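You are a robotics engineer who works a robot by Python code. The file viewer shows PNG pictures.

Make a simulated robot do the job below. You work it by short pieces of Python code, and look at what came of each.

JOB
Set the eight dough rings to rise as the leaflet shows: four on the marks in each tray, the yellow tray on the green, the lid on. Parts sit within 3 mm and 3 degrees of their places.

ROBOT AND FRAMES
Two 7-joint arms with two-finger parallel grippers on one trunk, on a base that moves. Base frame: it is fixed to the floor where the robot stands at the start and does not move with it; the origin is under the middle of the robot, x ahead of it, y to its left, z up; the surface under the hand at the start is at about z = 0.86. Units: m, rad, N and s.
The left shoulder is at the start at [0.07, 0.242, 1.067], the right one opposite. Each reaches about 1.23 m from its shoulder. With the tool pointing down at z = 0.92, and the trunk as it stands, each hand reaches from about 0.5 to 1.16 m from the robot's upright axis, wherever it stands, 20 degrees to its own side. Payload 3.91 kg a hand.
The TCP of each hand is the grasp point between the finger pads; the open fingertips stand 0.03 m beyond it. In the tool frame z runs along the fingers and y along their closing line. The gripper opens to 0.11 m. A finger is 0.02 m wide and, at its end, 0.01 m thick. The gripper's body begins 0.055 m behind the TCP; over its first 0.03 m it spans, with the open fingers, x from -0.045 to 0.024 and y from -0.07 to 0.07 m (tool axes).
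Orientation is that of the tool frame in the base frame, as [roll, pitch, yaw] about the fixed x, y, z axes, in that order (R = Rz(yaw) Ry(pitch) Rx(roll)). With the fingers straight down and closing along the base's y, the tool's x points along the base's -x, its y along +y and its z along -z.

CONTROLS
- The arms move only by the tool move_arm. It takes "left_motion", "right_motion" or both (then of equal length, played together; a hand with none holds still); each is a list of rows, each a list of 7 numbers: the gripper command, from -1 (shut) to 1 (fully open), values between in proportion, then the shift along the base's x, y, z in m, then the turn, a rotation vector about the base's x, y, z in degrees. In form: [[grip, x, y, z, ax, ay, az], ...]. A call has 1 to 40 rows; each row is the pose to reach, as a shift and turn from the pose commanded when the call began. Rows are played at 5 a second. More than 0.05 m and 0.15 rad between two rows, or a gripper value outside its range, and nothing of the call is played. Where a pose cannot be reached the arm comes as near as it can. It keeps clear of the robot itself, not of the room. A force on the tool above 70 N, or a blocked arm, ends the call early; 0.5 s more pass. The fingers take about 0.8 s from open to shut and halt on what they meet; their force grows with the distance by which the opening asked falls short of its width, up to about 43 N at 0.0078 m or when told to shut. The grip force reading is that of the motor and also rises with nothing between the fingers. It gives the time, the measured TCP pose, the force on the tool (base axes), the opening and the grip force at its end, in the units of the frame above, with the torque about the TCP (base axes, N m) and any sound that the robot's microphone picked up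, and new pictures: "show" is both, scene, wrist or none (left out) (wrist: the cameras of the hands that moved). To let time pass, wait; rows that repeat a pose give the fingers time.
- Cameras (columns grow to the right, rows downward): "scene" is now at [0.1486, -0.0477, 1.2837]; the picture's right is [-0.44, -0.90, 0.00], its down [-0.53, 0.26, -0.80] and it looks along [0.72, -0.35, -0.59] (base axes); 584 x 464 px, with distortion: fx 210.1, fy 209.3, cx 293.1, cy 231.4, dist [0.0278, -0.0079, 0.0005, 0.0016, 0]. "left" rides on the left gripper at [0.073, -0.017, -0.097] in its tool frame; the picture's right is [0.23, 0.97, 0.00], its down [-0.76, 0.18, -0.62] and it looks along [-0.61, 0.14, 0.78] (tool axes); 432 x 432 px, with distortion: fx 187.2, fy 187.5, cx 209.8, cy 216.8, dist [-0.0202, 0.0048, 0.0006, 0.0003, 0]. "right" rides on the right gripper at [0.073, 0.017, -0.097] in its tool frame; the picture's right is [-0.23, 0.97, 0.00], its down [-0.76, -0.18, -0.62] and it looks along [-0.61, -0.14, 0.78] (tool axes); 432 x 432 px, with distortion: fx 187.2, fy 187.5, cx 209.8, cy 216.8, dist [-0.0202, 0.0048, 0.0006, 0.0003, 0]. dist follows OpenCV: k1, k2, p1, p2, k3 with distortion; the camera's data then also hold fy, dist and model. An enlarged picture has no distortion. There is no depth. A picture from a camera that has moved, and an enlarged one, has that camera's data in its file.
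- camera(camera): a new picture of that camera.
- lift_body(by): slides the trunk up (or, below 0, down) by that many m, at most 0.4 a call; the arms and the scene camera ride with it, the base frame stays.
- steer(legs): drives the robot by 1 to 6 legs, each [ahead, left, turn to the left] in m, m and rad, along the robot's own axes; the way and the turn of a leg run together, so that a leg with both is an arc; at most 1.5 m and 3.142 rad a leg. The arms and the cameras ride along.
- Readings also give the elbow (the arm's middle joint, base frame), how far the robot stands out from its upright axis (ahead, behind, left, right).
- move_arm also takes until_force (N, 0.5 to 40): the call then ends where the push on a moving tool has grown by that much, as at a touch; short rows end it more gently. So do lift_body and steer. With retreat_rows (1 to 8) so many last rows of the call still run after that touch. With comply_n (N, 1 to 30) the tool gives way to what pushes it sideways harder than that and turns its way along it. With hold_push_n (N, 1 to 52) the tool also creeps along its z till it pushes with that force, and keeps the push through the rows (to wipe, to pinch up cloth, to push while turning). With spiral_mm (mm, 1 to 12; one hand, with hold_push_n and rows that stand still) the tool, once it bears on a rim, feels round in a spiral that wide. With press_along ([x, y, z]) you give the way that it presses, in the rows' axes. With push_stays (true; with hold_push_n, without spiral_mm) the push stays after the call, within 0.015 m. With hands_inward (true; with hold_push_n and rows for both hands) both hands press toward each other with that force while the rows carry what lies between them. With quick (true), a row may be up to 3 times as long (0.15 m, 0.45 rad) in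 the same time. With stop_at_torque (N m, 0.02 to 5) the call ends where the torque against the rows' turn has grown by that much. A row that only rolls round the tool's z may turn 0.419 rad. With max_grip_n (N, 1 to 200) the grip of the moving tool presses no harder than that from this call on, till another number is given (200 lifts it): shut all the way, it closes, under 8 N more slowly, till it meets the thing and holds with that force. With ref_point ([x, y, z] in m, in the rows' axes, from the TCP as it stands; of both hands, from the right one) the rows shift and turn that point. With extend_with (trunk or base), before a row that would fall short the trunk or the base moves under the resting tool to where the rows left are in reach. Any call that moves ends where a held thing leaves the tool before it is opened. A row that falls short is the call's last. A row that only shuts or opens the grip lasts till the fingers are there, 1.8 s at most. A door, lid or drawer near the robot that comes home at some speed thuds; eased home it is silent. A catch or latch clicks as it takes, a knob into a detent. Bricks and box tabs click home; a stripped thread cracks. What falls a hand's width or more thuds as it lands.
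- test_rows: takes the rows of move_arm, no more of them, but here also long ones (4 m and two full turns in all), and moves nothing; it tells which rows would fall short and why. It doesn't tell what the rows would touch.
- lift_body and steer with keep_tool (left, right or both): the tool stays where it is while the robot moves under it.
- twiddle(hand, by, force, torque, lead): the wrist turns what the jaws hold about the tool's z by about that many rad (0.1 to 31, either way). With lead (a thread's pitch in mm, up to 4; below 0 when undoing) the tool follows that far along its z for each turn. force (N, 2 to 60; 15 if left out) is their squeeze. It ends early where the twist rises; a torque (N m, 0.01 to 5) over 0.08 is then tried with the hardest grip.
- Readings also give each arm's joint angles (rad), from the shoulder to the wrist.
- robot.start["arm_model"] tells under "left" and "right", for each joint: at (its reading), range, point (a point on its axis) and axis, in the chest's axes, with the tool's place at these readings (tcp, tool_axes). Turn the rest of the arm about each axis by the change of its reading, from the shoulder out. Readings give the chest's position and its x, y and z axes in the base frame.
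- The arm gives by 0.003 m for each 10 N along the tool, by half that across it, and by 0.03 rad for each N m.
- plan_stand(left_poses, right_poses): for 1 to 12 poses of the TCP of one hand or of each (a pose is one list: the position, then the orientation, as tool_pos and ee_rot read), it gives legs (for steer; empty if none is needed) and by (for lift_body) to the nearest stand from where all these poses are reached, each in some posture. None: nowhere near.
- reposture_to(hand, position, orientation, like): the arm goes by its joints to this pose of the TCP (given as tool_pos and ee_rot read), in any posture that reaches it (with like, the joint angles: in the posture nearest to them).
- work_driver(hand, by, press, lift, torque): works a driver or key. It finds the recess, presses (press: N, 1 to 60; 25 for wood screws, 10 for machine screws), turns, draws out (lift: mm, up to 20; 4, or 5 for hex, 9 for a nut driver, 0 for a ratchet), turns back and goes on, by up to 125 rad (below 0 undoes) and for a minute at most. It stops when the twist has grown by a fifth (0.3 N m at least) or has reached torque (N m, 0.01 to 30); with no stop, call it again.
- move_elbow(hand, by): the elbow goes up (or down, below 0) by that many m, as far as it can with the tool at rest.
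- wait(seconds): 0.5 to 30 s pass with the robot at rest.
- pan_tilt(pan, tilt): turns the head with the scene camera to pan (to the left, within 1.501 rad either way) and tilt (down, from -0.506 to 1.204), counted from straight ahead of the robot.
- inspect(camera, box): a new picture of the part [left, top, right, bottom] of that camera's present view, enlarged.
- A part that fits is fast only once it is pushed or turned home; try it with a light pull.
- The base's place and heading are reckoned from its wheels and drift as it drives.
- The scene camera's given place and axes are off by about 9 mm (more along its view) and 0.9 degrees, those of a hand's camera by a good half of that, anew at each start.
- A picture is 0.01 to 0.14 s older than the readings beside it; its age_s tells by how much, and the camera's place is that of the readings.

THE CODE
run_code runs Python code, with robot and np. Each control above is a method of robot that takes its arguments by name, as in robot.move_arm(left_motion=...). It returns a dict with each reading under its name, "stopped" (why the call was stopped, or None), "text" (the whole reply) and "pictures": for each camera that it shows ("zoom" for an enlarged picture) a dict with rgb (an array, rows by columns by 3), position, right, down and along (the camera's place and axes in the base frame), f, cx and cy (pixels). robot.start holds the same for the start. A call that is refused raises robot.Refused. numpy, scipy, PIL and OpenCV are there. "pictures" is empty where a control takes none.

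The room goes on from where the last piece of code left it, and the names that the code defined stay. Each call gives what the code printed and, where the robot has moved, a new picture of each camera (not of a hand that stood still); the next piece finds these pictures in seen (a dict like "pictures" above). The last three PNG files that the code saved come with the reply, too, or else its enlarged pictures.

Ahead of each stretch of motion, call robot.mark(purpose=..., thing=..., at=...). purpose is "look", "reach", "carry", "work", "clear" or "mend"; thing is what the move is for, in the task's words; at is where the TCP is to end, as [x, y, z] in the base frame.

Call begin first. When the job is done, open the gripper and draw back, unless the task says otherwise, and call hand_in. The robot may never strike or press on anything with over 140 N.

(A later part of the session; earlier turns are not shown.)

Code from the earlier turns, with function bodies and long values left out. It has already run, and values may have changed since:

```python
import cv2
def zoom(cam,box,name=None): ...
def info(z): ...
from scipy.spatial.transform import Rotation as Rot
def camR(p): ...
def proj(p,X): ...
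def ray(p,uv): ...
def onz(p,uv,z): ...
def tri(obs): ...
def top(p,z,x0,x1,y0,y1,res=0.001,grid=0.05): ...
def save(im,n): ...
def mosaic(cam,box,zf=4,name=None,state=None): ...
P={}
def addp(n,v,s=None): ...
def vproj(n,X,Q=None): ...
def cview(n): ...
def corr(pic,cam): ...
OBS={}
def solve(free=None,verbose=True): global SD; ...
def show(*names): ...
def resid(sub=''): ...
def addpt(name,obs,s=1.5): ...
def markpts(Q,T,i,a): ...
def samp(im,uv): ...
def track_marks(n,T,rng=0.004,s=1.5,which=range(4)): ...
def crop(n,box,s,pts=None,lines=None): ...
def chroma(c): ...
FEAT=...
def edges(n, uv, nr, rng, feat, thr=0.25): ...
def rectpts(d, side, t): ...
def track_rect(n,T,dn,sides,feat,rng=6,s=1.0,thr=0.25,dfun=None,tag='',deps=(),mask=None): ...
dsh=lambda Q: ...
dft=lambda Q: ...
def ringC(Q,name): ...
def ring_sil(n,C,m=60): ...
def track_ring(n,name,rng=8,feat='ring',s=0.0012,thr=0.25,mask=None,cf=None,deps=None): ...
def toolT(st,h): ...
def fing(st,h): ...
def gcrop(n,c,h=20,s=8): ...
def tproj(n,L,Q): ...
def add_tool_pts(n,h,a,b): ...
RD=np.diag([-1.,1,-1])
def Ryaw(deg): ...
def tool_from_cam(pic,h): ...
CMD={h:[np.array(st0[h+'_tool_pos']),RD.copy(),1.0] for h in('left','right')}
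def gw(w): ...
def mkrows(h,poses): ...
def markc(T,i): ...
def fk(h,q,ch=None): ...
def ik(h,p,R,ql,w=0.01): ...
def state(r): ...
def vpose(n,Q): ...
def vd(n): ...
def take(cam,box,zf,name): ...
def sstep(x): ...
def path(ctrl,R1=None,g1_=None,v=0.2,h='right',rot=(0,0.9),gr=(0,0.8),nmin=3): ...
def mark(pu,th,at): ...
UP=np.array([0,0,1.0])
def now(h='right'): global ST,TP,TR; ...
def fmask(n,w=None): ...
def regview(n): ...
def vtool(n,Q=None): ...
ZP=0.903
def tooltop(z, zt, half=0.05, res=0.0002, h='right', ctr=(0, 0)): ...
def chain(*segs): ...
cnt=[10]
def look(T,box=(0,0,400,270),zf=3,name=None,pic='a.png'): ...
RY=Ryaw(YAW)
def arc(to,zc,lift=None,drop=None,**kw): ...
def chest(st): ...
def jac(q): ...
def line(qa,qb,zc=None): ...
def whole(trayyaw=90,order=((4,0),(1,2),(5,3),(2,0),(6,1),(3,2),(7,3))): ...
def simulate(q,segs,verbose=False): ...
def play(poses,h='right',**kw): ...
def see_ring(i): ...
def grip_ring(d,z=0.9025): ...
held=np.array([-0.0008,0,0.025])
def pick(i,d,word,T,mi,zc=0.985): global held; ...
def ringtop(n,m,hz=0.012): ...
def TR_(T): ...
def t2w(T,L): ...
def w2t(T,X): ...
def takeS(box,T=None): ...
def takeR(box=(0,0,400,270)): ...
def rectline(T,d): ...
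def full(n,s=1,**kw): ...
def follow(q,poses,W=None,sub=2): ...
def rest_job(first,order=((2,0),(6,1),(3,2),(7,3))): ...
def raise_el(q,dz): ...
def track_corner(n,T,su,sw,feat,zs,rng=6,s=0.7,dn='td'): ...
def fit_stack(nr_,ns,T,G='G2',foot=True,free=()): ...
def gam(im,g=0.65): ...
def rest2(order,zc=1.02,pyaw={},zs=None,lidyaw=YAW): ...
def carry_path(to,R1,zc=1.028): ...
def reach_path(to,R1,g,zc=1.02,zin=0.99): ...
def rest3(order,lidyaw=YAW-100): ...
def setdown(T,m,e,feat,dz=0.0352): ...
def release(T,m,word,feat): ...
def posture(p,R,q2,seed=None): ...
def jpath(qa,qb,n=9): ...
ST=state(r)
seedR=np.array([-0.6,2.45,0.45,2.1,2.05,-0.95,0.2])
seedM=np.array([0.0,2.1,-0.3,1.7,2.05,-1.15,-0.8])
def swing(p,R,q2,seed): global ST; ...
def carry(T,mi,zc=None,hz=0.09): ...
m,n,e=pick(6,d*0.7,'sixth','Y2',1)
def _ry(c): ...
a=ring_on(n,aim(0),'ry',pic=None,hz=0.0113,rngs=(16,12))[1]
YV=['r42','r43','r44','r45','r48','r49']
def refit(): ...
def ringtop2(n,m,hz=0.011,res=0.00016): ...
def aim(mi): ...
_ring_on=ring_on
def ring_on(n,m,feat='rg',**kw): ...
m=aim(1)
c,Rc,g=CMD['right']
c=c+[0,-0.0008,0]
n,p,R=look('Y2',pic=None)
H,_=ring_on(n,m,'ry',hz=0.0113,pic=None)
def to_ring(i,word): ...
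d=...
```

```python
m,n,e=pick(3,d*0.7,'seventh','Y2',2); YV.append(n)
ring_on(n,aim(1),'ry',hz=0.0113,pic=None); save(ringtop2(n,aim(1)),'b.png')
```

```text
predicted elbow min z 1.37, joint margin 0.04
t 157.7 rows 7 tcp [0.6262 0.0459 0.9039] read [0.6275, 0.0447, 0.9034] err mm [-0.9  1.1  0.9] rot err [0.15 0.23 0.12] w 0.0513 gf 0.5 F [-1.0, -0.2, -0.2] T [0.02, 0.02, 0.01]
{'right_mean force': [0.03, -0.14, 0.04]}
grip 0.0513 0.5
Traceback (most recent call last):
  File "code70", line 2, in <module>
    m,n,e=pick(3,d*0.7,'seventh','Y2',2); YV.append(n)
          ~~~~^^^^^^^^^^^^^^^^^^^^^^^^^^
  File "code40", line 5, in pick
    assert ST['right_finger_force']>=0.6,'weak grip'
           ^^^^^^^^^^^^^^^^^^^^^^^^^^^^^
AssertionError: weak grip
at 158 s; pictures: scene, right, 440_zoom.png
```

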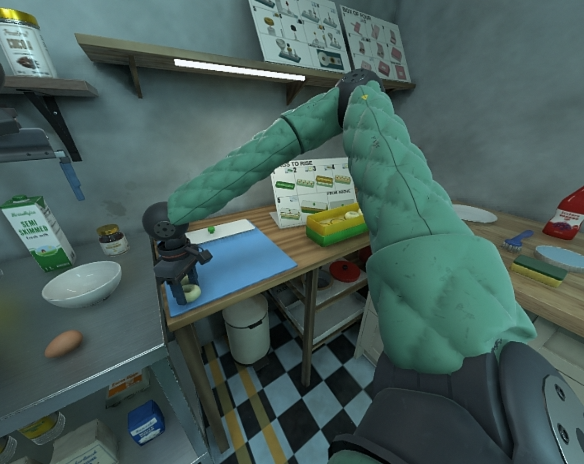

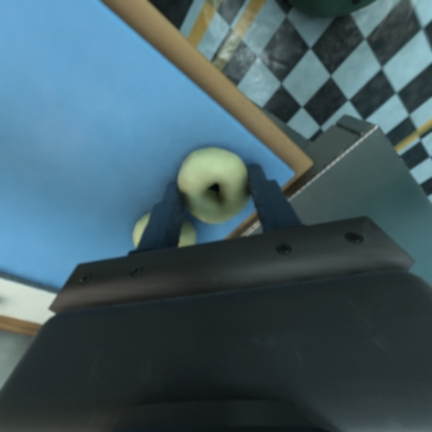

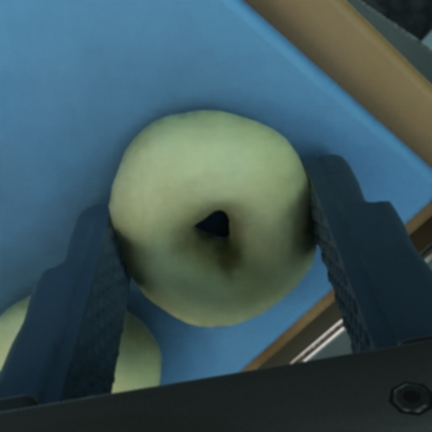

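```python
def after_grip(word,mi):
    global held
    a=tooltop(zoom('right',[140,110,290,260]),0.024)
    cnt[0]+=1; n='r%d'%cnt[0]; take('right',[140,110,290,260],2.88,n); p,R=vtool(n)
    H,im=ring_on(n,np.r_[p[:2],P['rz'][0]-0.0103],feat='ring',pic=None); L=R.T@(H-p); print('held',(L*1e3).round(1)); held=np.array([L[0],0.0003,0.025])
    m=aim(mi); mark('carry',word+' dough ring',m+UP*0.035)
    play(path([np.r_[CMD['right'][0][:2],0.955]],v=0.1),quiet=True)
    b=tooltop(zoom('right',[140,110,290,260]),0.024); save(np.hstack([a,b]),'c.png')
    px=b[350:385,230:270].reshape(-1,3).mean(0); print(px); assert px[0]>px[2],'ring did not follow'
    swing(np.r_[(m-RY@held)[:2],m[2]+0.09],RY,2.12,seedM)
    n,p,R=look('Y2'); YV.append(n); e=p+R@held-m; print('ring - mark mm',(e*1e3).round(1)); return m,n,e
m,n,e=after_grip('seventh',2)
ring_on(n,aim(1),'ry',hz=0.0113,pic=None); save(ringtop2(n,aim(1)),'b.png')
```

```text
ring-mark mm [ 0.8 -0.1] pts 37 outline dev mm: min -1.0 max 1.8
held [-0.6 -0.7 25.3]
t 159.0 rows 4 tcp [0.6256 0.045  0.9557] read [0.6264, 0.045, 0.955] err mm [-1.5  0.3  0.7] rot err [0.27 0.3  0.1 ] w 0.0512 gf 0.4 F [-0.3, 0.7, -0.4] T [-0.04, 0.0, -0.02]
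[82.3414 95.1879 70.8143]
t 163.2 None tcp [0.5484, -0.5543, 1.0026] q [0.194, 2.079, -0.429, 1.759, 2.035, -1.292, -0.693] elbow [0.0558, -0.4958, 1.3152] w 0.0512 0.1 {}
r53 mark pts 94 tool [ 0.5474 -0.5527  1.0017] minus cmd mm [-0.5  0.4 -1. ] v [ 0.0005  0.0001 -0.0002  0.0001  0.0011 -0.0003]
{'mkY2@r53': (94, 0.51)}
ring - mark mm [-0.5  0.4 64. ]
ring-mark mm [-0.3  1.3] pts 38 outline dev mm: min -1.8 max 1.2
at 163 s; pictures: scene, right, c.png, a.png, b.png
```

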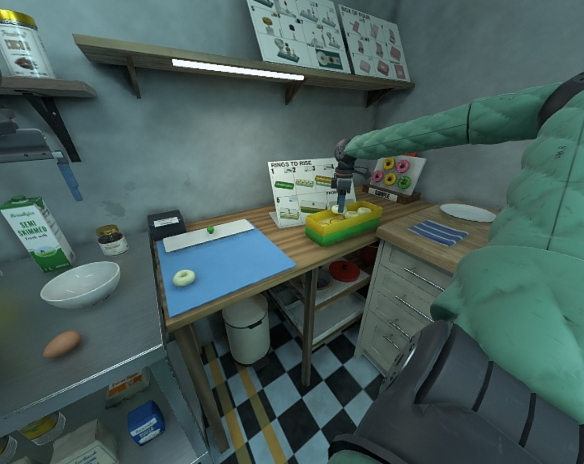

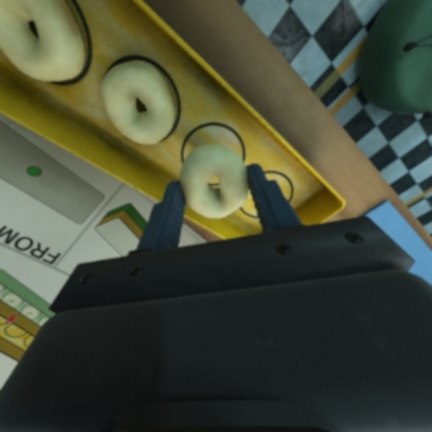

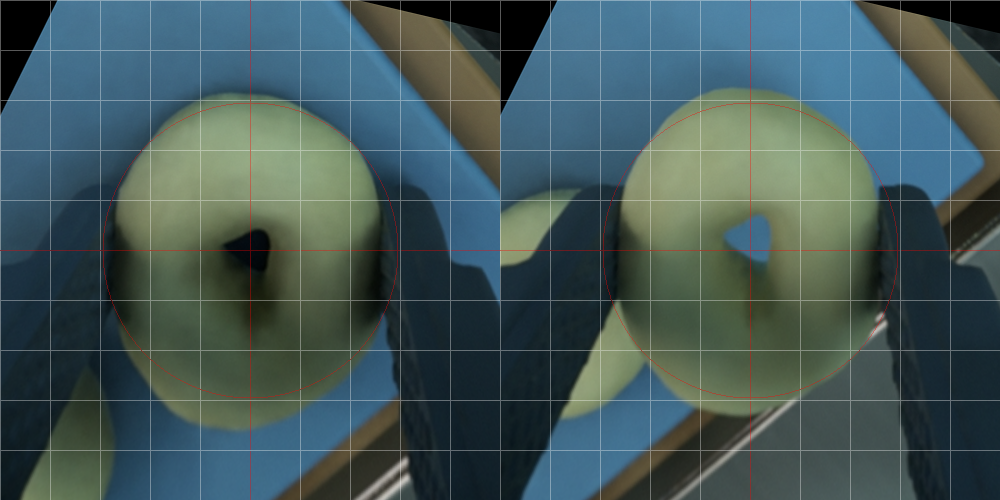

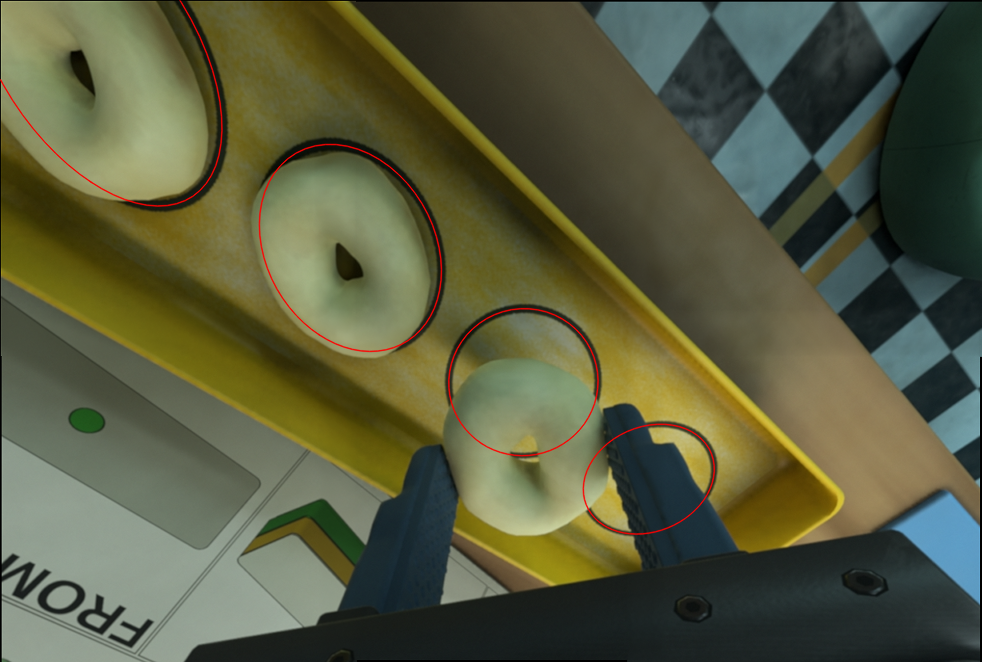

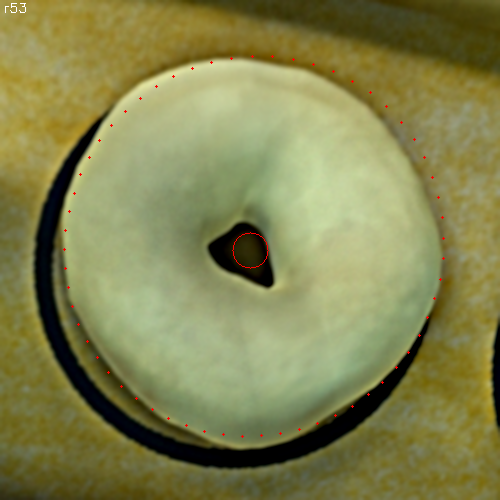

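```python
n,p,R,H=setdown('Y2',m,e*0.6+[0.0003,0.0007,0],'ry'); YV.append(n)
```

```text
t 164.6 rows 6 tcp [ 0.5482 -0.5545  0.949 ] read [0.5487, -0.5553, 0.9497] err mm [ 0.3 -0.5  1.2] rot err [ 0.02 -0.11 -0.17] w 0.0513 gf 0.9 F [-0.6, -0.1, 0.9] T [0.01, 0.02, -0.03]
r54 mark pts 70 tool [ 0.5481 -0.554   0.9483] minus cmd mm [0.1 0.1 0.5] v [ 0.0005 -0.0003  0.0006  0.      0.0004  0.0002]
{'mkY2@r54': (70, 0.44)}
by tool [ 0.2 -0.9 10.7]
ring-mark mm [ 0.7 -1.3] pts 25 outline dev mm: min -1.2 max 1.9
at 165 s; pictures: scene, right, b.png
```

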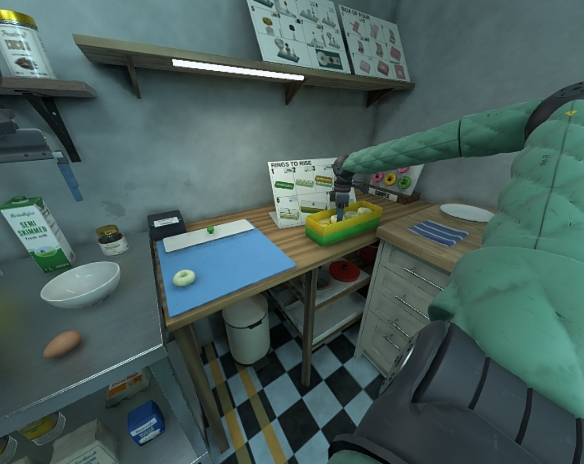

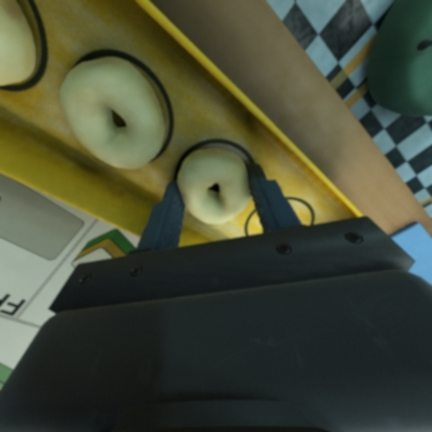

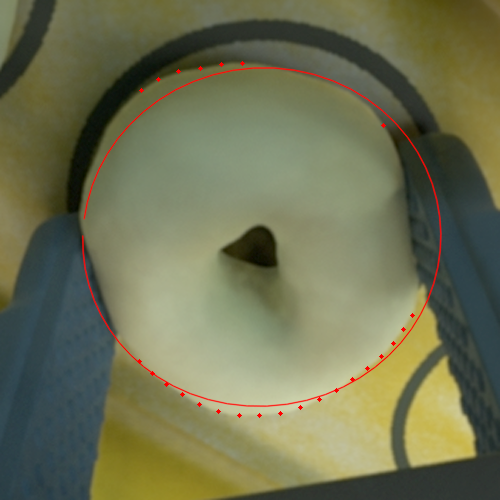

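```python
def release2(m,word,sh):
    c,Rc,g=CMD['right']; c=c+np.r_[sh,0]; mark('clear',word+' dough ring',c)
    play(([(c,Rc,g)] if np.any(sh) else [])+[(c,Rc,gw(0.059)),(c,Rc,gw(0.067))],quiet=True)
    n,p,R=look('Y2',pic=None); YV.append(n); H,_=ring_on(n,m,'ry',hz=0.0113,pic=None); save(ringtop2(n,m),'b.png'); return np.linalg.norm((H-m)[:2])
err=release2(m,'seventh',np.array([-0.0004,0.001]))
if err<0.0018: d=to_ring(7,'eighth')
```

```text
t 165.5 rows 3 tcp [ 0.5472 -0.5532  0.9499] read [0.5477, -0.5514, 0.9496] err mm [-0.3 -0.1  2.1] rot err [ 0.11  0.12 -0.19] w 0.0675 gf 0.0 F [-0.5, -1.0, 0.2] T [-0.01, -0.01, 0.03]
{'right_mean force': [-0.15, 0.03, 0.14]}
r55 mark pts 71 tool [ 0.5471 -0.5526  0.9477] minus cmd mm [-0.4  0.5 -0.2] v [ 0.0004 -0.0014  0.0019 -0.0005  0.0011  0.0005]
{'mkY2@r55': (71, 0.51)}
ring-mark mm [ 0.4 -1.2] pts 34 outline dev mm: min -1.3 max 1.6
t 167.1 rows 4 tcp [ 0.5487 -0.5528  1.0035] read [0.5487, -0.555, 1.0037] err mm [1.1 0.2 0.5] rot err [ 0.19  0.12 -0.26] w 0.0714 gf 0.1 F [0.7, 0.0, 0.0] T [-0.03, -0.03, -0.01]
t 171.4 None tcp [0.6968, 0.026, 0.9505] q [-0.764, 2.506, 0.695, 2.009, 2.054, -1.068, 0.309] elbow [0.4021, -0.3183, 1.3745] w 0.0714 0.0 {}
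ring-mark mm [-1.2 -0.1] pts 60 outline dev mm: min -1.2 max 1.4
ring - tool mm [ 0.9 -0.3] tool [0.6949 0.0257 0.9509] rot [-0.0223  0.0649 -0.2342]
at 171 s; pictures: scene, right, b.png, a.png
```

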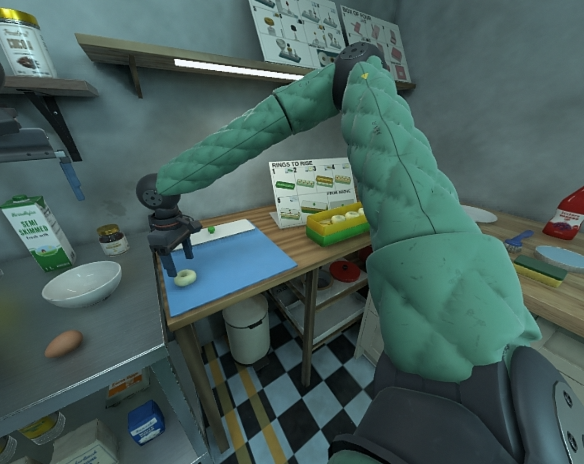

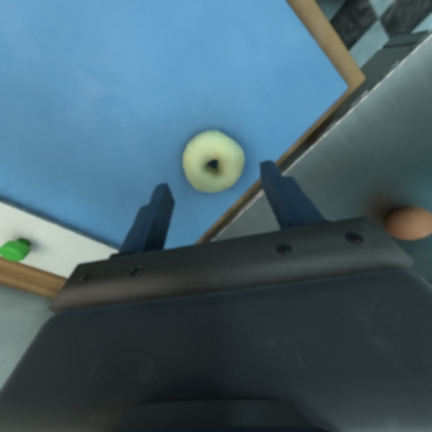

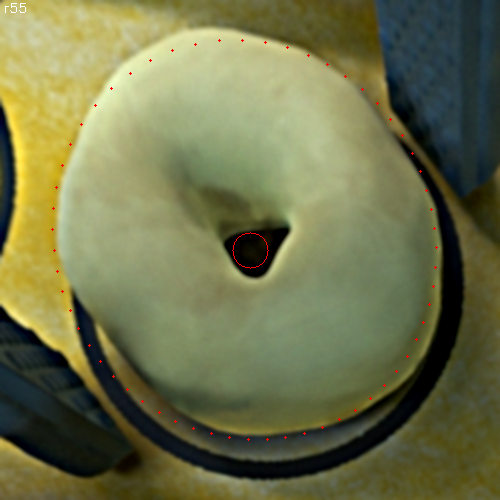

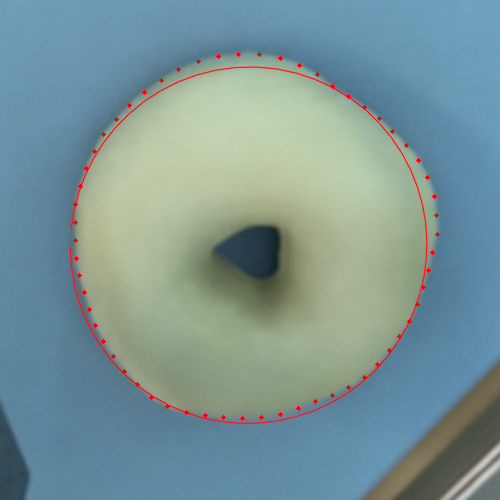

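```python
grip_ring(d*0.7,0.903); assert 0.049<ST['right_gripper_width']<0.0525
m,n,e=after_grip('eighth',3)
ring_on(n,aim(2),'ry',hz=0.0113,pic=None); save(ringtop2(n,aim(2)),'b.png')
```

```text
predicted elbow min z 1.35, joint margin 0.04
t 178.4 rows 7 tcp [0.6988 0.0272 0.9028] read [0.6985, 0.0269, 0.9029] err mm [ 1.1  2.  -0.2] rot err [-0.13 -0.06  0.15] w 0.0515 gf 0.6 F [-0.6, -0.4, 0.9] T [0.02, -0.01, 0.01]
{'right_mean force': [-0.08, -0.01, 0.01]}
ring-mark mm [-0.7 -1.8] pts 31 outline dev mm: min -1.2 max 1.4
held [ 1.6 -1.  24.2]
t 179.7 rows 4 tcp [0.6977 0.026  0.9545] read [0.6973, 0.026, 0.954] err mm [-0.   0.8 -0.5] rot err [-0.15 -0.02  0.1 ] w 0.0513 gf 0.0 F [0.7, 0.4, -0.7] T [0.0, -0.01, 0.01]
[74.5414 89.2493 69.3436]
t 183.7 None tcp [0.5673, -0.4729, 1.0035] q [0.126, 2.072, -0.302, 1.868, 2.012, -1.29, -0.536] elbow [0.0742, -0.4965, 1.3191] w 0.0513 0.1 {}
r58 mark pts 71 tool [ 0.5675 -0.4736  1.0013] minus cmd mm [-0.5  0.3 -1.4] v [ 0.0007  0.0005 -0.0005  0.0002  0.0005 -0.0002]
{'mkY2@r58': (71, 0.66)}
ring - mark mm [-0.5  0.4 63.6]
ring-mark mm [ 0.7 -0.9] pts 44 outline dev mm: min -1.7 max 1.4
at 184 s; pictures: scene, right, c.png, a.png, b.png
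```

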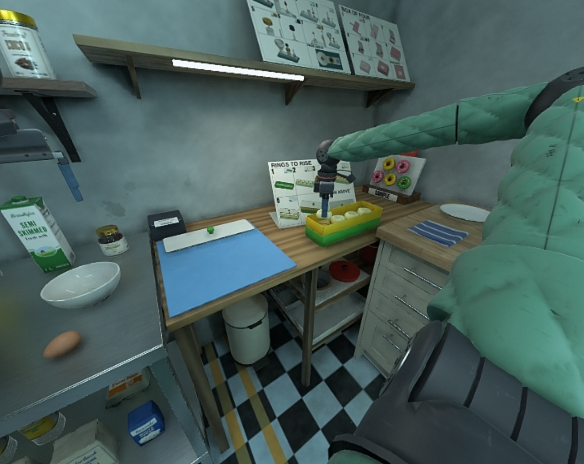

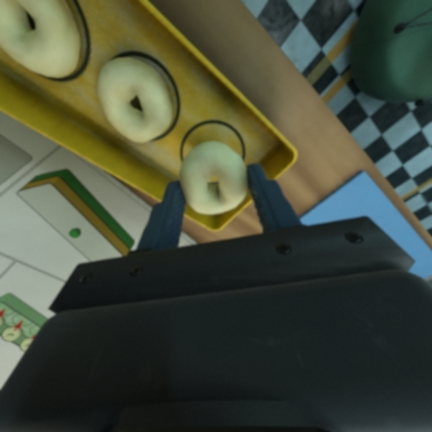

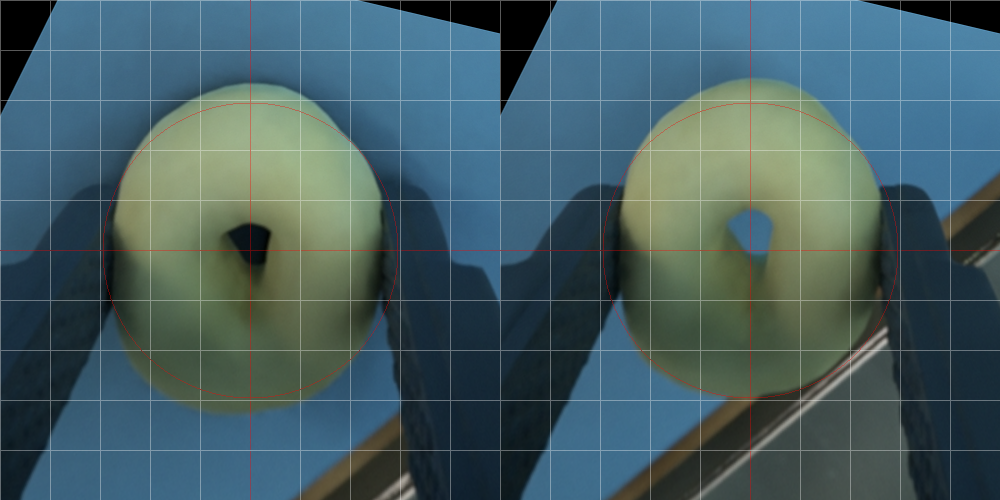

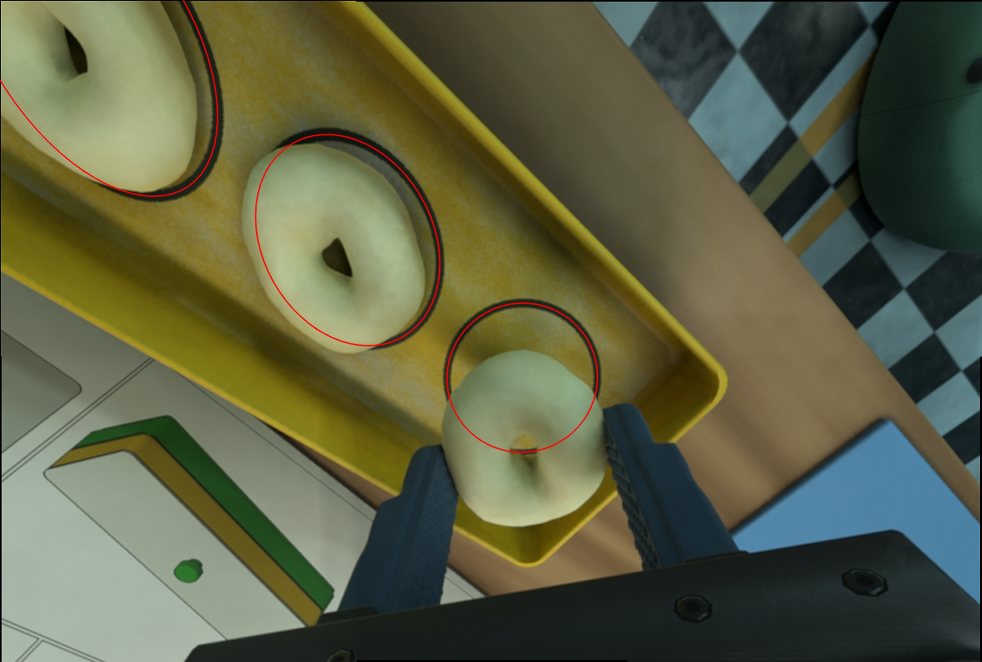

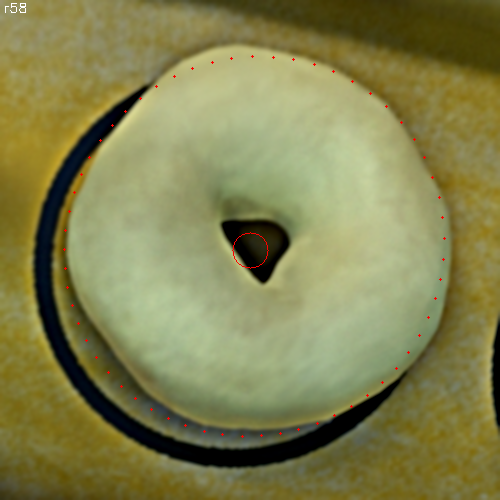

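```python
n,p,R,H=setdown('Y2',m,e*0.6+[0.0006,0,0],'ry'); YV.append(n)
```

```text
t 185.2 rows 6 tcp [ 0.5678 -0.4743  0.9479] read [0.5677, -0.4743, 0.949] err mm [ 0.1 -0.2  0. ] rot err [0.03 0.02 0.13] w 0.0516 gf 0.6 F [0.8, 0.3, 1.4] T [0.02, 0.01, 0.0]
r59 mark pts 51 tool [ 0.5671 -0.4736  0.9479] minus cmd mm [-0.6  0.5  0.1] v [ 0.001  -0.0002 -0.0002  0.0004 -0.0002  0.0001]
{'mkY2@r59': (51, 0.57)}
by tool [-0.9  0.3 10.3]
ring-mark mm [ 0.4 -0.7] pts 33 outline dev mm: min -0.6 max 1.6
at 185 s; pictures: scene, right, b.png
```

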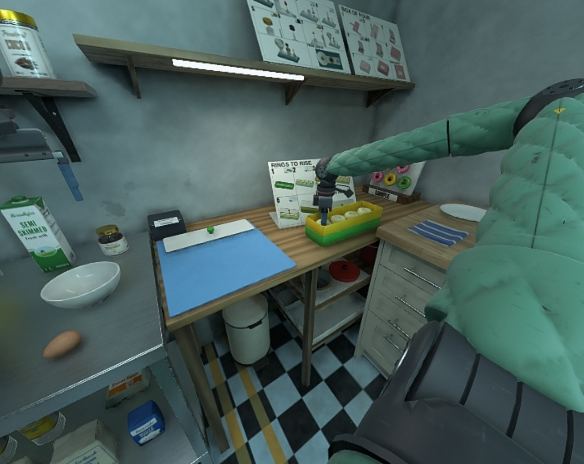

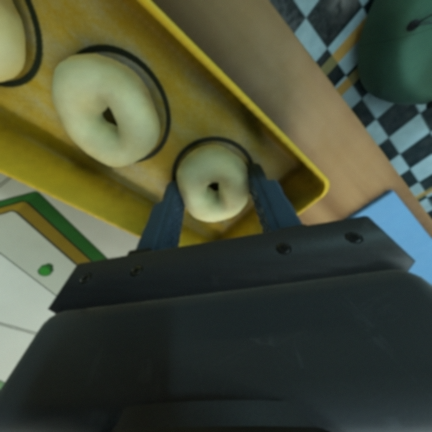

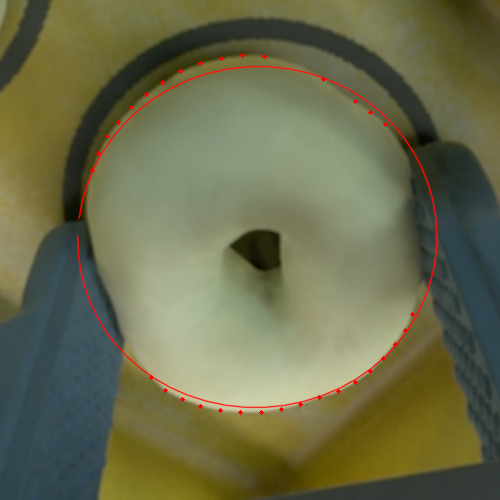

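```python
err=release2(m,'eighth',np.zeros(2)); refit()
for i,vs in((0,['r45','r48','r49','r50','r53']),(1,['r50','r53','r54','r55','r58']),(2,['r55','r58','r59','r60']),(3,['r60'])):
    mm=aim(i); addp('H',mm+UP*0.0113,[.02,.02,.001])
    for rng in(16,10):
        for x in vs:
            fm=fmask(x); cv=cview(x); track_ring(x,'H',rng,feat='ry',mask=lambda uv:fm(uv)&(np.abs(np.linalg.norm(onz(cv,uv,mm[2])-mm,axis=1)-0.031)>0.0007),deps=['H'],thr=0.15,s=0.002)
        solve(['H'])
    print(i,((P['H']-mm)*1e3).round(1))
    for x in vs: OBS.pop('H@'+x,None)
ns=takeS([150,180,390,270]); cnt[0]+=1; nl_='l%d'%cnt[0]; take('left',[0,100,130,230],4,nl_)
show('L','ld','knob')
def circ(c,r): a=np.linspace(0,2*np.pi,50); return c+np.c_[r*np.cos(a),r*np.sin(a),0*a]
kz=0.0225; ims=[]
for x,h in((ns,35),(nl_,55),('r29',80)):
    c=vproj(x,P['L'][:3]+UP*0.012)[0].astype(int)
    ims.append(cv2.resize(crop(x,[c[0]-h,c[1]-h,c[0]+h,c[1]+h],440/(2*h),lines=[vproj(x,circ(P['L'][:3]+UP*kz,0.013))]),(440,440)))
save(np.hstack(ims),'a.png'); save(full(ns,lines=[vproj(ns,rectline('L',P['ld'])),vproj(ns,rectline('Y2',P['td']))]),'c.png')
```

```text
t 186.2 rows 2 tcp [ 0.567  -0.4722  0.9482] read [0.5682, -0.4727, 0.9495] err mm [-0.7  1.9  0.3] rot err [0.27 0.13 0.01] w 0.0672 gf 0.1 F [-0.1, 0.1, 0.3] T [0.0, 0.01, 0.0]
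{'right_mean force': [-0.04, 0.09, 0.31]}
r60 mark pts 59 tool [ 0.567  -0.4728  0.9477] minus cmd mm [-0.7  1.3 -0.2] v [-0.0006 -0.0004  0.0003  0.0008  0.0001 -0.0017]
{'mkY2@r60': (59, 0.55)}
ring-mark mm [ 0.4 -0.8] pts 47 outline dev mm: min -1.6 max 1.3
Y2 [0.5391, -0.5915, 0.9127, -0.2313] +- [0.0002, 0.0002, 0.0002, 0.0005]
{'mkY2@s39': (79, 0.16), 'mkY2@r42': (62, 0.1), 'mkY2@r43': (60, 0.1), 'mkY2@r44': (28, 0.17), 'mkY2@r45': (25, 0.42), 'mkY2@r48': (86, 0.43), 'mkY2@r49': (54, 0.92), 'mkY2@r50': (56, 0.96), 'mkY2@r53': (94, 0.5), 'mkY2@r54': (70, 0.43), 'mkY2@r55': (71, 0.51), 'mkY2@r58': (71, 0.65), 'mkY2@r59': (51, 0.57), 'mkY2@r60': (59, 0.55)}
0 [ 0.9  1.9 11.1]
1 [-0.4  1.1 11.2]
2 [ 0.7 -1.  11.3]
3 [ 0.3 -0.9 11.7]
L [0.9022, -0.1628, 0.8762, -0.2156] +- [0.0, -0.0, 0.0, -0.0]
ld [0.0575, 0.1697, -0.0] +- [0.0, 0.0, -0.0]
knob [0.8998, -0.1644, 0.8989] +- [0.0, -0.0, 0.0]
at 186 s; pictures: scene, right, b.png, a.png, c.png
```

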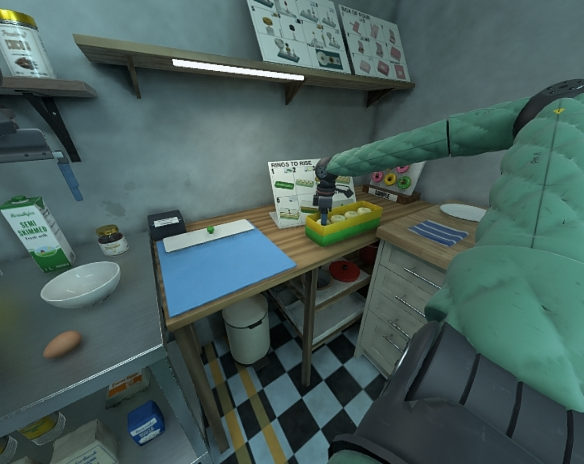

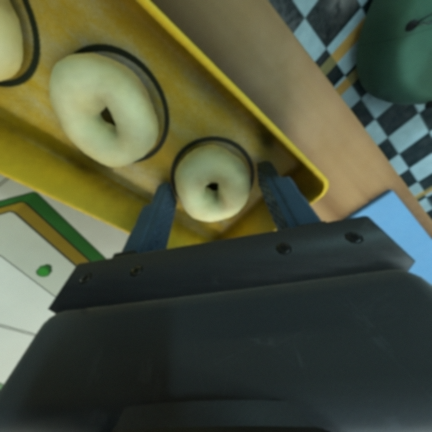

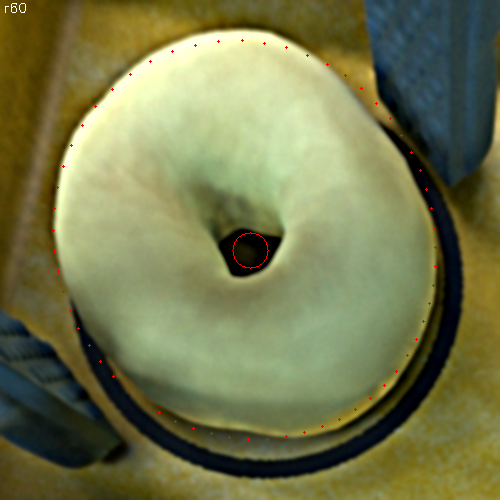

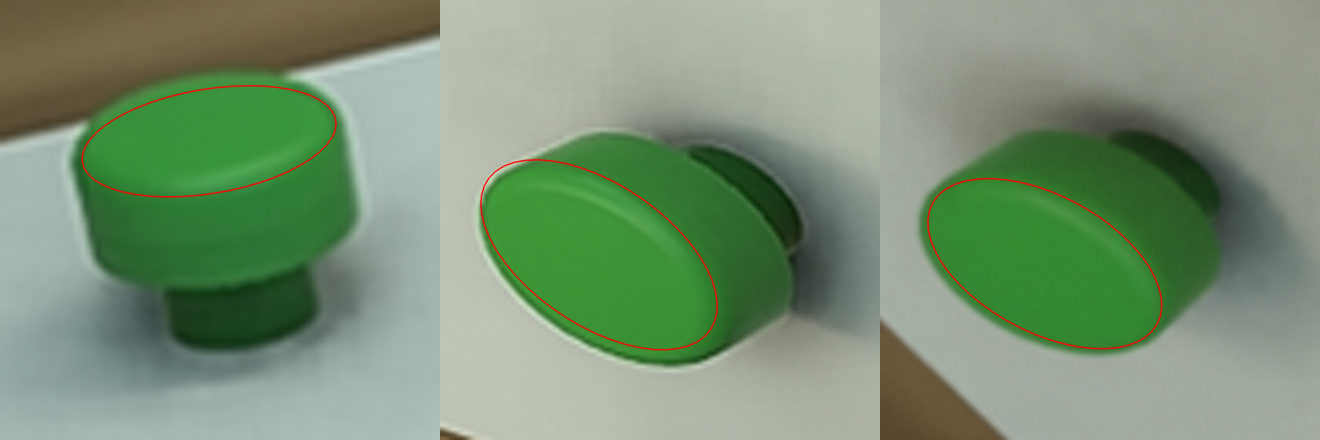

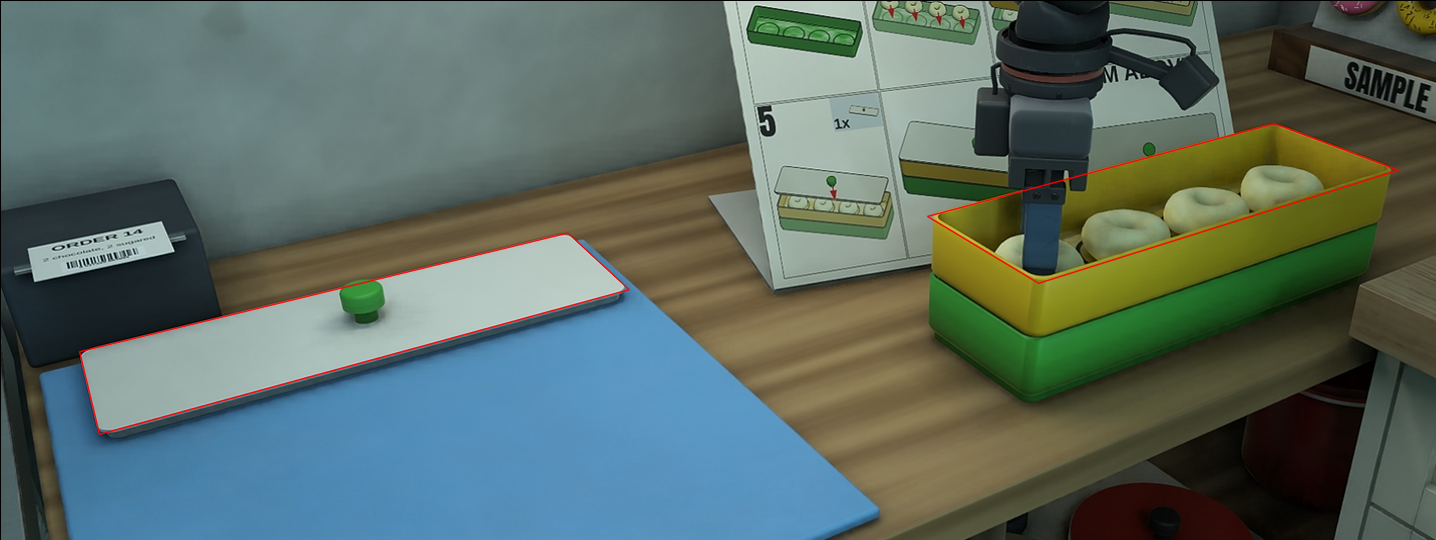

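```python
RL=Ryaw(np.degrees(P['L'][3])); RL2=Ryaw(np.degrees(P['Y2'][3]))
LF=np.array([P['lfBL'],P['lfBR'],[0.7111,-0.85,1.124],[0.8887,-0.470,1.124]]); ss=np.linspace(0,1,45)
LFP=np.array([(LF[0]*(1-a)+LF[1]*a)*(1-b)+(LF[3]*(1-a)+LF[2]*a)*b for a in ss for b in ss])
def boxdist(Pt,p,R,lo,hi):
    L=(Pt-p)@R; return np.linalg.norm(L-np.clip(L,lo,hi),axis=1).min()
RIM=t2w(P['Y2'],[[u,w,0.04] for u in(-.058,0,.058) for w in np.linspace(-.17,.17,18)])
def clear(ps,lid=True):
    lo,hi=([-.058,-.171,-.1],[.058,.171,.046]) if lid else ([-.045,-.075,-.2],[.1,.075,.031])
    return round(min(boxdist(LFP,p,R,lo,hi) for p,R,*_ in ps),3),[round(boxdist(RIM,p,R,lo,hi),3) for p,R,*_ in ps][-6:]
qc=np.array(ST['right_joint angles']); qu=follow(qc,path([np.r_[CMD['right'][0][:2],1.003]],v=0.12))[-1]
seedL=np.array([-0.92,2.5,0.6,1.42,2.2,-1.15,0.6])
ql=posture(np.r_[P['L'][:2],0.96],RL,2.5,seedL); print(ql.round(2)); jpath(qu,ql,7); print(clear([fk('right',qu+(ql-qu)*s) for s in np.linspace(0,1,15)],False))
for z0 in(0.96,1.0):
    qa=posture(np.r_[P['L'][:2],z0],RL,2.5,seedL); qb=posture(np.r_[P['Y2'][:2],1.012],RL2,2.1,seedM+[0,0,0,0,0,0,0.9]); print(qa.round(2),qb.round(2)); jpath(qa,qb,7)
    print(clear([fk('right',qa+(qb-qa)*s) for s in np.linspace(0,1,25)]))
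for mid in([0.74,-0.17,0.99],[0.70,-0.2,1.0]):
    sv=list(CMD['right']); CMD['right']=[np.r_[P['L'][:2],0.913],RL,-1]; ps=path([np.r_[P['L'][:2],0.97],mid],v=0.18); CMD['right']=sv
    qa=follow(posture(np.r_[P['L'][:2],0.913],RL,2.47,seedL),ps)[-1]; print(mid,qa.round(2),fk('right',qa)[2][3],clear(ps)[0],clear([fk('right',qa+(qb-qa)*s) for s in np.linspace(0,1,15)]))
```

```text
[-0.92  2.5   0.63  1.41  2.18 -1.21  0.63]
   tool [ 0.568 -0.474  1.003] tilt 0.2 yaw 38 elbow [ 0.08 -0.5   1.32]
   tool [ 0.616 -0.467  1.033] tilt 3.5 yaw 27 elbow [ 0.13 -0.48  1.35]
   tool [ 0.675 -0.441  1.052] tilt 5.9 yaw 18 elbow [ 0.19 -0.45  1.37]
   tool [ 0.738 -0.395  1.055] tilt 7.1 yaw 9 elbow [ 0.25 -0.42  1.38]
   tool [ 0.801 -0.331  1.04 ] tilt 6.6 yaw 2 elbow [ 0.32 -0.39  1.37]
   tool [ 0.858 -0.252  1.008] tilt 4.2 yaw -5 elbow [ 0.39 -0.36  1.35]
   tool [ 0.902 -0.163  0.96 ] tilt 0.2 yaw -12 elbow [ 0.46 -0.33  1.31]
(np.float64(0.018), [np.float64(0.093), np.float64(0.113), np.float64(0.144), np.float64(0.183), np.float64(0.226), np.float64(0.272)])
[-0.92  2.5   0.63  1.41  2.18 -1.21  0.63] [ 0.2   2.1  -0.48  1.69  2.07 -1.29  0.1 ]
   tool [ 0.902 -0.163  0.96 ] tilt 0.2 yaw -12 elbow [ 0.46 -0.33  1.31]
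   tool [ 0.863 -0.273  1.016] tilt 5.0 yaw -13 elbow [ 0.39 -0.36  1.35]
   tool [ 0.805 -0.372  1.056] tilt 7.8 yaw -14 elbow [ 0.32 -0.39  1.38]
   tool [ 0.736 -0.457  1.077] tilt 8.5 yaw -16 elbow [ 0.24 -0.42  1.39]
   tool [ 0.664 -0.523  1.075] tilt 7.2 yaw -16 elbow [ 0.18 -0.45  1.38]
   tool [ 0.596 -0.568  1.052] tilt 4.2 yaw -15 elbow [ 0.11 -0.47  1.36]
   tool [ 0.539 -0.591  1.012] tilt 0.2 yaw -13 elbow [ 0.06 -0.5   1.32]
(np.float64(0.0), [np.float64(0.05), np.float64(0.042), np.float64(0.036), np.float64(0.029), np.float64(0.021), np.float64(0.013)])
[-0.89  2.5   0.65  1.4   2.2  -1.27  0.62] [ 0.2   2.1  -0.48  1.69  2.07 -1.29  0.1 ]
   tool [ 0.902 -0.163  1.   ] tilt 0.2 yaw -12 elbow [ 0.45 -0.33  1.32]
   tool [ 0.861 -0.272  1.048] tilt 4.9 yaw -13 elbow [ 0.38 -0.36  1.36]
   tool [ 0.803 -0.371  1.081] tilt 7.6 yaw -15 elbow [ 0.31 -0.39  1.38]
   tool [ 0.734 -0.456  1.094] tilt 8.3 yaw -16 elbow [ 0.24 -0.42  1.39]
   tool [ 0.663 -0.523  1.086] tilt 7.0 yaw -16 elbow [ 0.17 -0.45  1.38]
   tool [ 0.595 -0.568  1.057] tilt 4.1 yaw -15 elbow [ 0.11 -0.47  1.36]
   tool [ 0.539 -0.591  1.012] tilt 0.2 yaw -13 elbow [ 0.06 -0.5   1.32]
(np.float64(0.0), [np.float64(0.057), np.float64(0.048), np.float64(0.04), np.float64(0.031), np.float64(0.023), np.float64(0.013)])
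[0.74, -0.17, 0.99] [-0.68  2.26  0.6   1.85  2.03 -1.25  0.84] [ 0.3323 -0.4233  1.3219] 0.074 (np.float64(0.047), [np.float64(0.036), np.float64(0.033), np.float64(0.029), np.float64(0.025), np.float64(0.019), np.float64(0.013)])
[0.7, -0.2, 1.0] [-0.59  2.17  0.55  1.92  1.99 -1.3   0.84] [ 0.2866 -0.4553  1.3102] 0.056 (np.float64(0.058), [np.float64(0.027), np.float64(0.025), np.float64(0.023), np.float64(0.02), np.float64(0.017), np.float64(0.013)])
at 186 s; pictures: none, as the robot has not moved
```

```python
p0=CMD['right'][0]; to=np.r_[P['L'][:2],0.955]
ps=path([p0+UP*0.025,np.r_[p0[:2],1.02],[0.60,-0.36,1.025],[0.74,-0.2,1.01],np.r_[to[:2],0.99],to],R1=RL,g1_=gw(0.05),gr=(0.35,0.85),rot=(0.28,0.95),v=0.22)
def robust(ps):
    q=np.array(ST['right_joint angles']); out=[]
    for dz in(0,-0.02,-0.04):
        Q=follow(raise_el(q,dz),ps); out.append(round(min(fk('right',x)[2][3][2] for x in Q),2))
    print('elbow min z',out,'end q',Q[-1].round(2)); return min(out)
cl=clear(ps,False)[0]; print('leaflet clearance',cl); assert cl>0.04 and robust(ps)>1.15
mark('reach','lid',np.r_[P['L'][:2],0.913]); r=play(ps)
nr_=takeR((0,0,432,290))
fm=fmask(nr_)
for rng in(10,5): print(track_rect(nr_,'L','ld',[1,0,2,3],'lid',rng,1.0,mask=fm)); solve(['v_'+nr_])
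resid('@'+nr_); p,R=vtool(nr_); print('tool in lid',w2t(P['L'],p),np.degrees(Rot.from_matrix(R@RL.T).as_rotvec()))
save(full(nr_,lines=[vproj(nr_,rectline('L',P['ld'])),vproj(nr_,circ(P['L'][:3]+UP*0.023,0.0135))]),'a.png')
```

```text
leaflet clearance 0.072
elbow min z [np.float64(1.3), np.float64(1.28), np.float64(1.26)] end q [-0.88  2.56  0.52  1.42  2.28 -1.15  0.58]
predicted elbow min z 1.30, joint margin 0.01
every row is in reach
t 191.4 rows 20 tcp [ 0.9015 -0.165   0.9544] read [0.9015, -0.1648, 0.955] err mm [-0.7 -2.2 -0.6] rot err [-0.08 -0.01  0.35] w 0.0505 gf 0.1 F [0.1, 0.4, 0.5] T [0.0, 0.01, 0.02]
  q [-0.918, 2.498, 0.625, 1.424, 2.185, -1.199, 0.625] elbow [0.4446, -0.3261, 1.3151] chest [0.0134, 0.2253, 1.0675] base [-0.0002, 0.2264, -0.005]
74
74
{'ldL@r63': (74, 0.11)}
tool in lid [[-0.0004 -0.0019  0.078 ]] [-0.0577 -0.0199  0.1947]
at 191 s; pictures: scene, right, a.png
```

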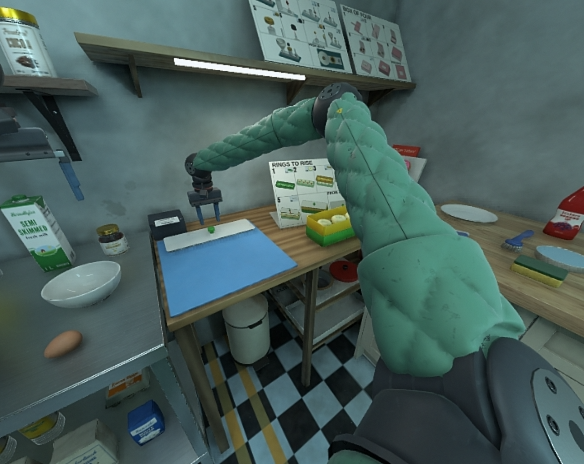

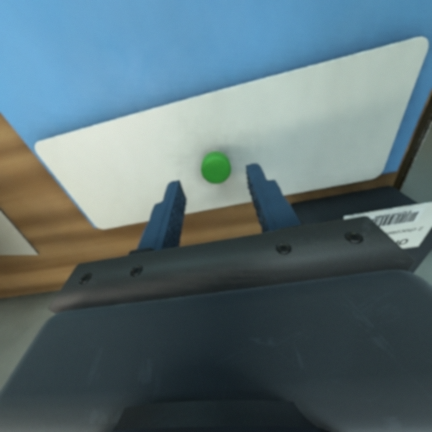

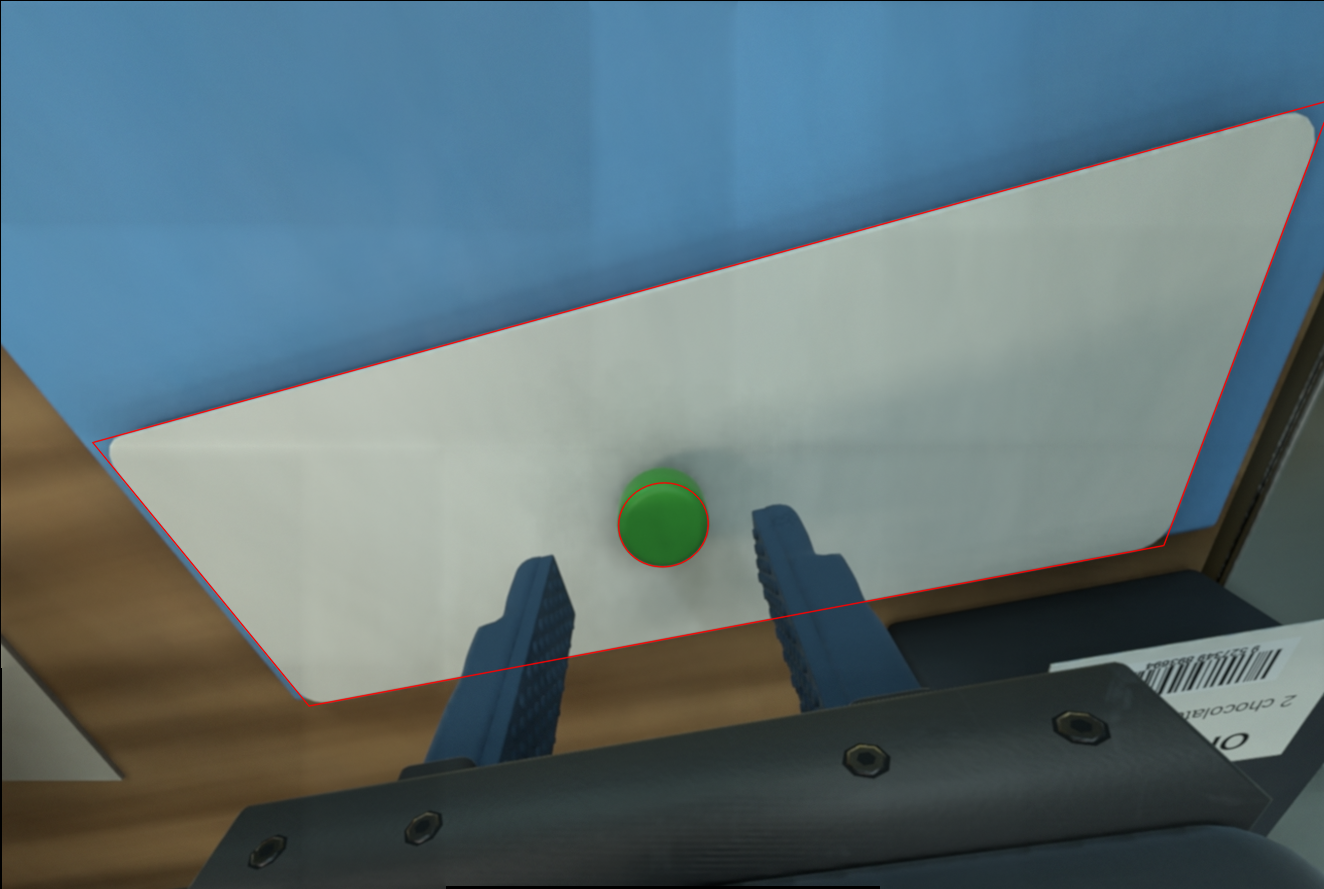

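```python
tg=np.r_[CMD['right'][0][:2]+(P['L'][:2]-p[:2])*0.7,0.913]
r=play(path([tg],v=0.1)+[(tg,RL,gw(0.036)),(tg,RL,-1),(tg,RL,-1)],quiet=True)
assert ST['right_finger_force']>15 and 0.02<ST['right_gripper_width']<0.03
ps=path([np.r_[tg[:2],0.975],[0.69,-0.19,1.005]],v=0.18); print(clear(ps)[0]); assert robust(ps)>1.15
mark('carry','lid',np.r_[P['Y2'][:2],0.992]); r=play(ps)
nr_=takeR((0,0,432,290)); ns=takeS([130,170,390,300])
addp('Lh',np.r_[TP-UP*0.0368,P['L'][3],0,0],[.02]*3+[.1]*3); fm=fmask(nr_)
for rng in(24,12,5): print(track_rect(nr_,'Lh','ld',[1,0,2,3],'lid',rng,1.0,mask=fm)); solve(['Lh'])
resid('Lh'); show('Lh'); p,R=vtool(nr_); print('tool in lid',w2t(P['Lh'],p),np.degrees(Rot.from_matrix(TR_(P['Lh']).T@R@RD.T).as_rotvec()))
save(full(nr_,lines=[vproj(nr_,rectline('Lh',P['ld']))]),'a.png'); save(full(ns,lines=[vproj(ns,rectline('Lh',P['ld'])),vproj(ns,rectline('Y2',P['td']))]),'b.png')
```

```text
predicted elbow min z 1.29, joint margin 0.06
t 193.7 rows 7 tcp [ 0.9019 -0.1624  0.9138] read [0.9026, -0.162, 0.9127] err mm [-0.8 -0.8  0.8] rot err [ 0.03  0.16 -0.25] w 0.0262 gf 43.0 F [-0.4, 0.0, 0.3] T [-0.16, 0.04, -0.03]
{'right_mean force': [-0.18, 0.09, 0.13]}
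0.064
elbow min z [np.float64(1.29), np.float64(1.27), np.float64(1.25)] end q [-0.67  2.1   0.7   1.95  1.93 -1.39  0.9 ]
predicted elbow min z 1.29, joint margin 0.06
t 196.4 rows 11 tcp [ 0.6901 -0.1911  1.0049] read [0.6912, -0.1914, 1.0047] err mm [ 0.1 -1.1 -0.1] rot err [ 0.09  0.14 -0.18] w 0.0262 gf 42.7 F [0.5, 0.5, -1.2] T [-0.03, -0.03, 0.0]
  q [-0.524, 2.224, 0.466, 1.946, 2.049, -1.239, 0.833] elbow [0.2685, -0.4342, 1.3477] chest [0.0121, 0.224, 1.0659] base [-0.0002, 0.2264, -0.005]
59
61
61
{'ldLh@r64': (61, 0.23)}
Lh [0.6894, -0.1909, 0.9685, -0.2215, 0.0014, 0.0011] +- [0.0001, 0.0003, 0.0001, 0.0005, 0.0024, 0.0012]
tool in lid [[0.0007 0.     0.0364]] [-0.0105  0.0822  0.1625]
at 196 s; pictures: scene, right, a.png, b.png
```

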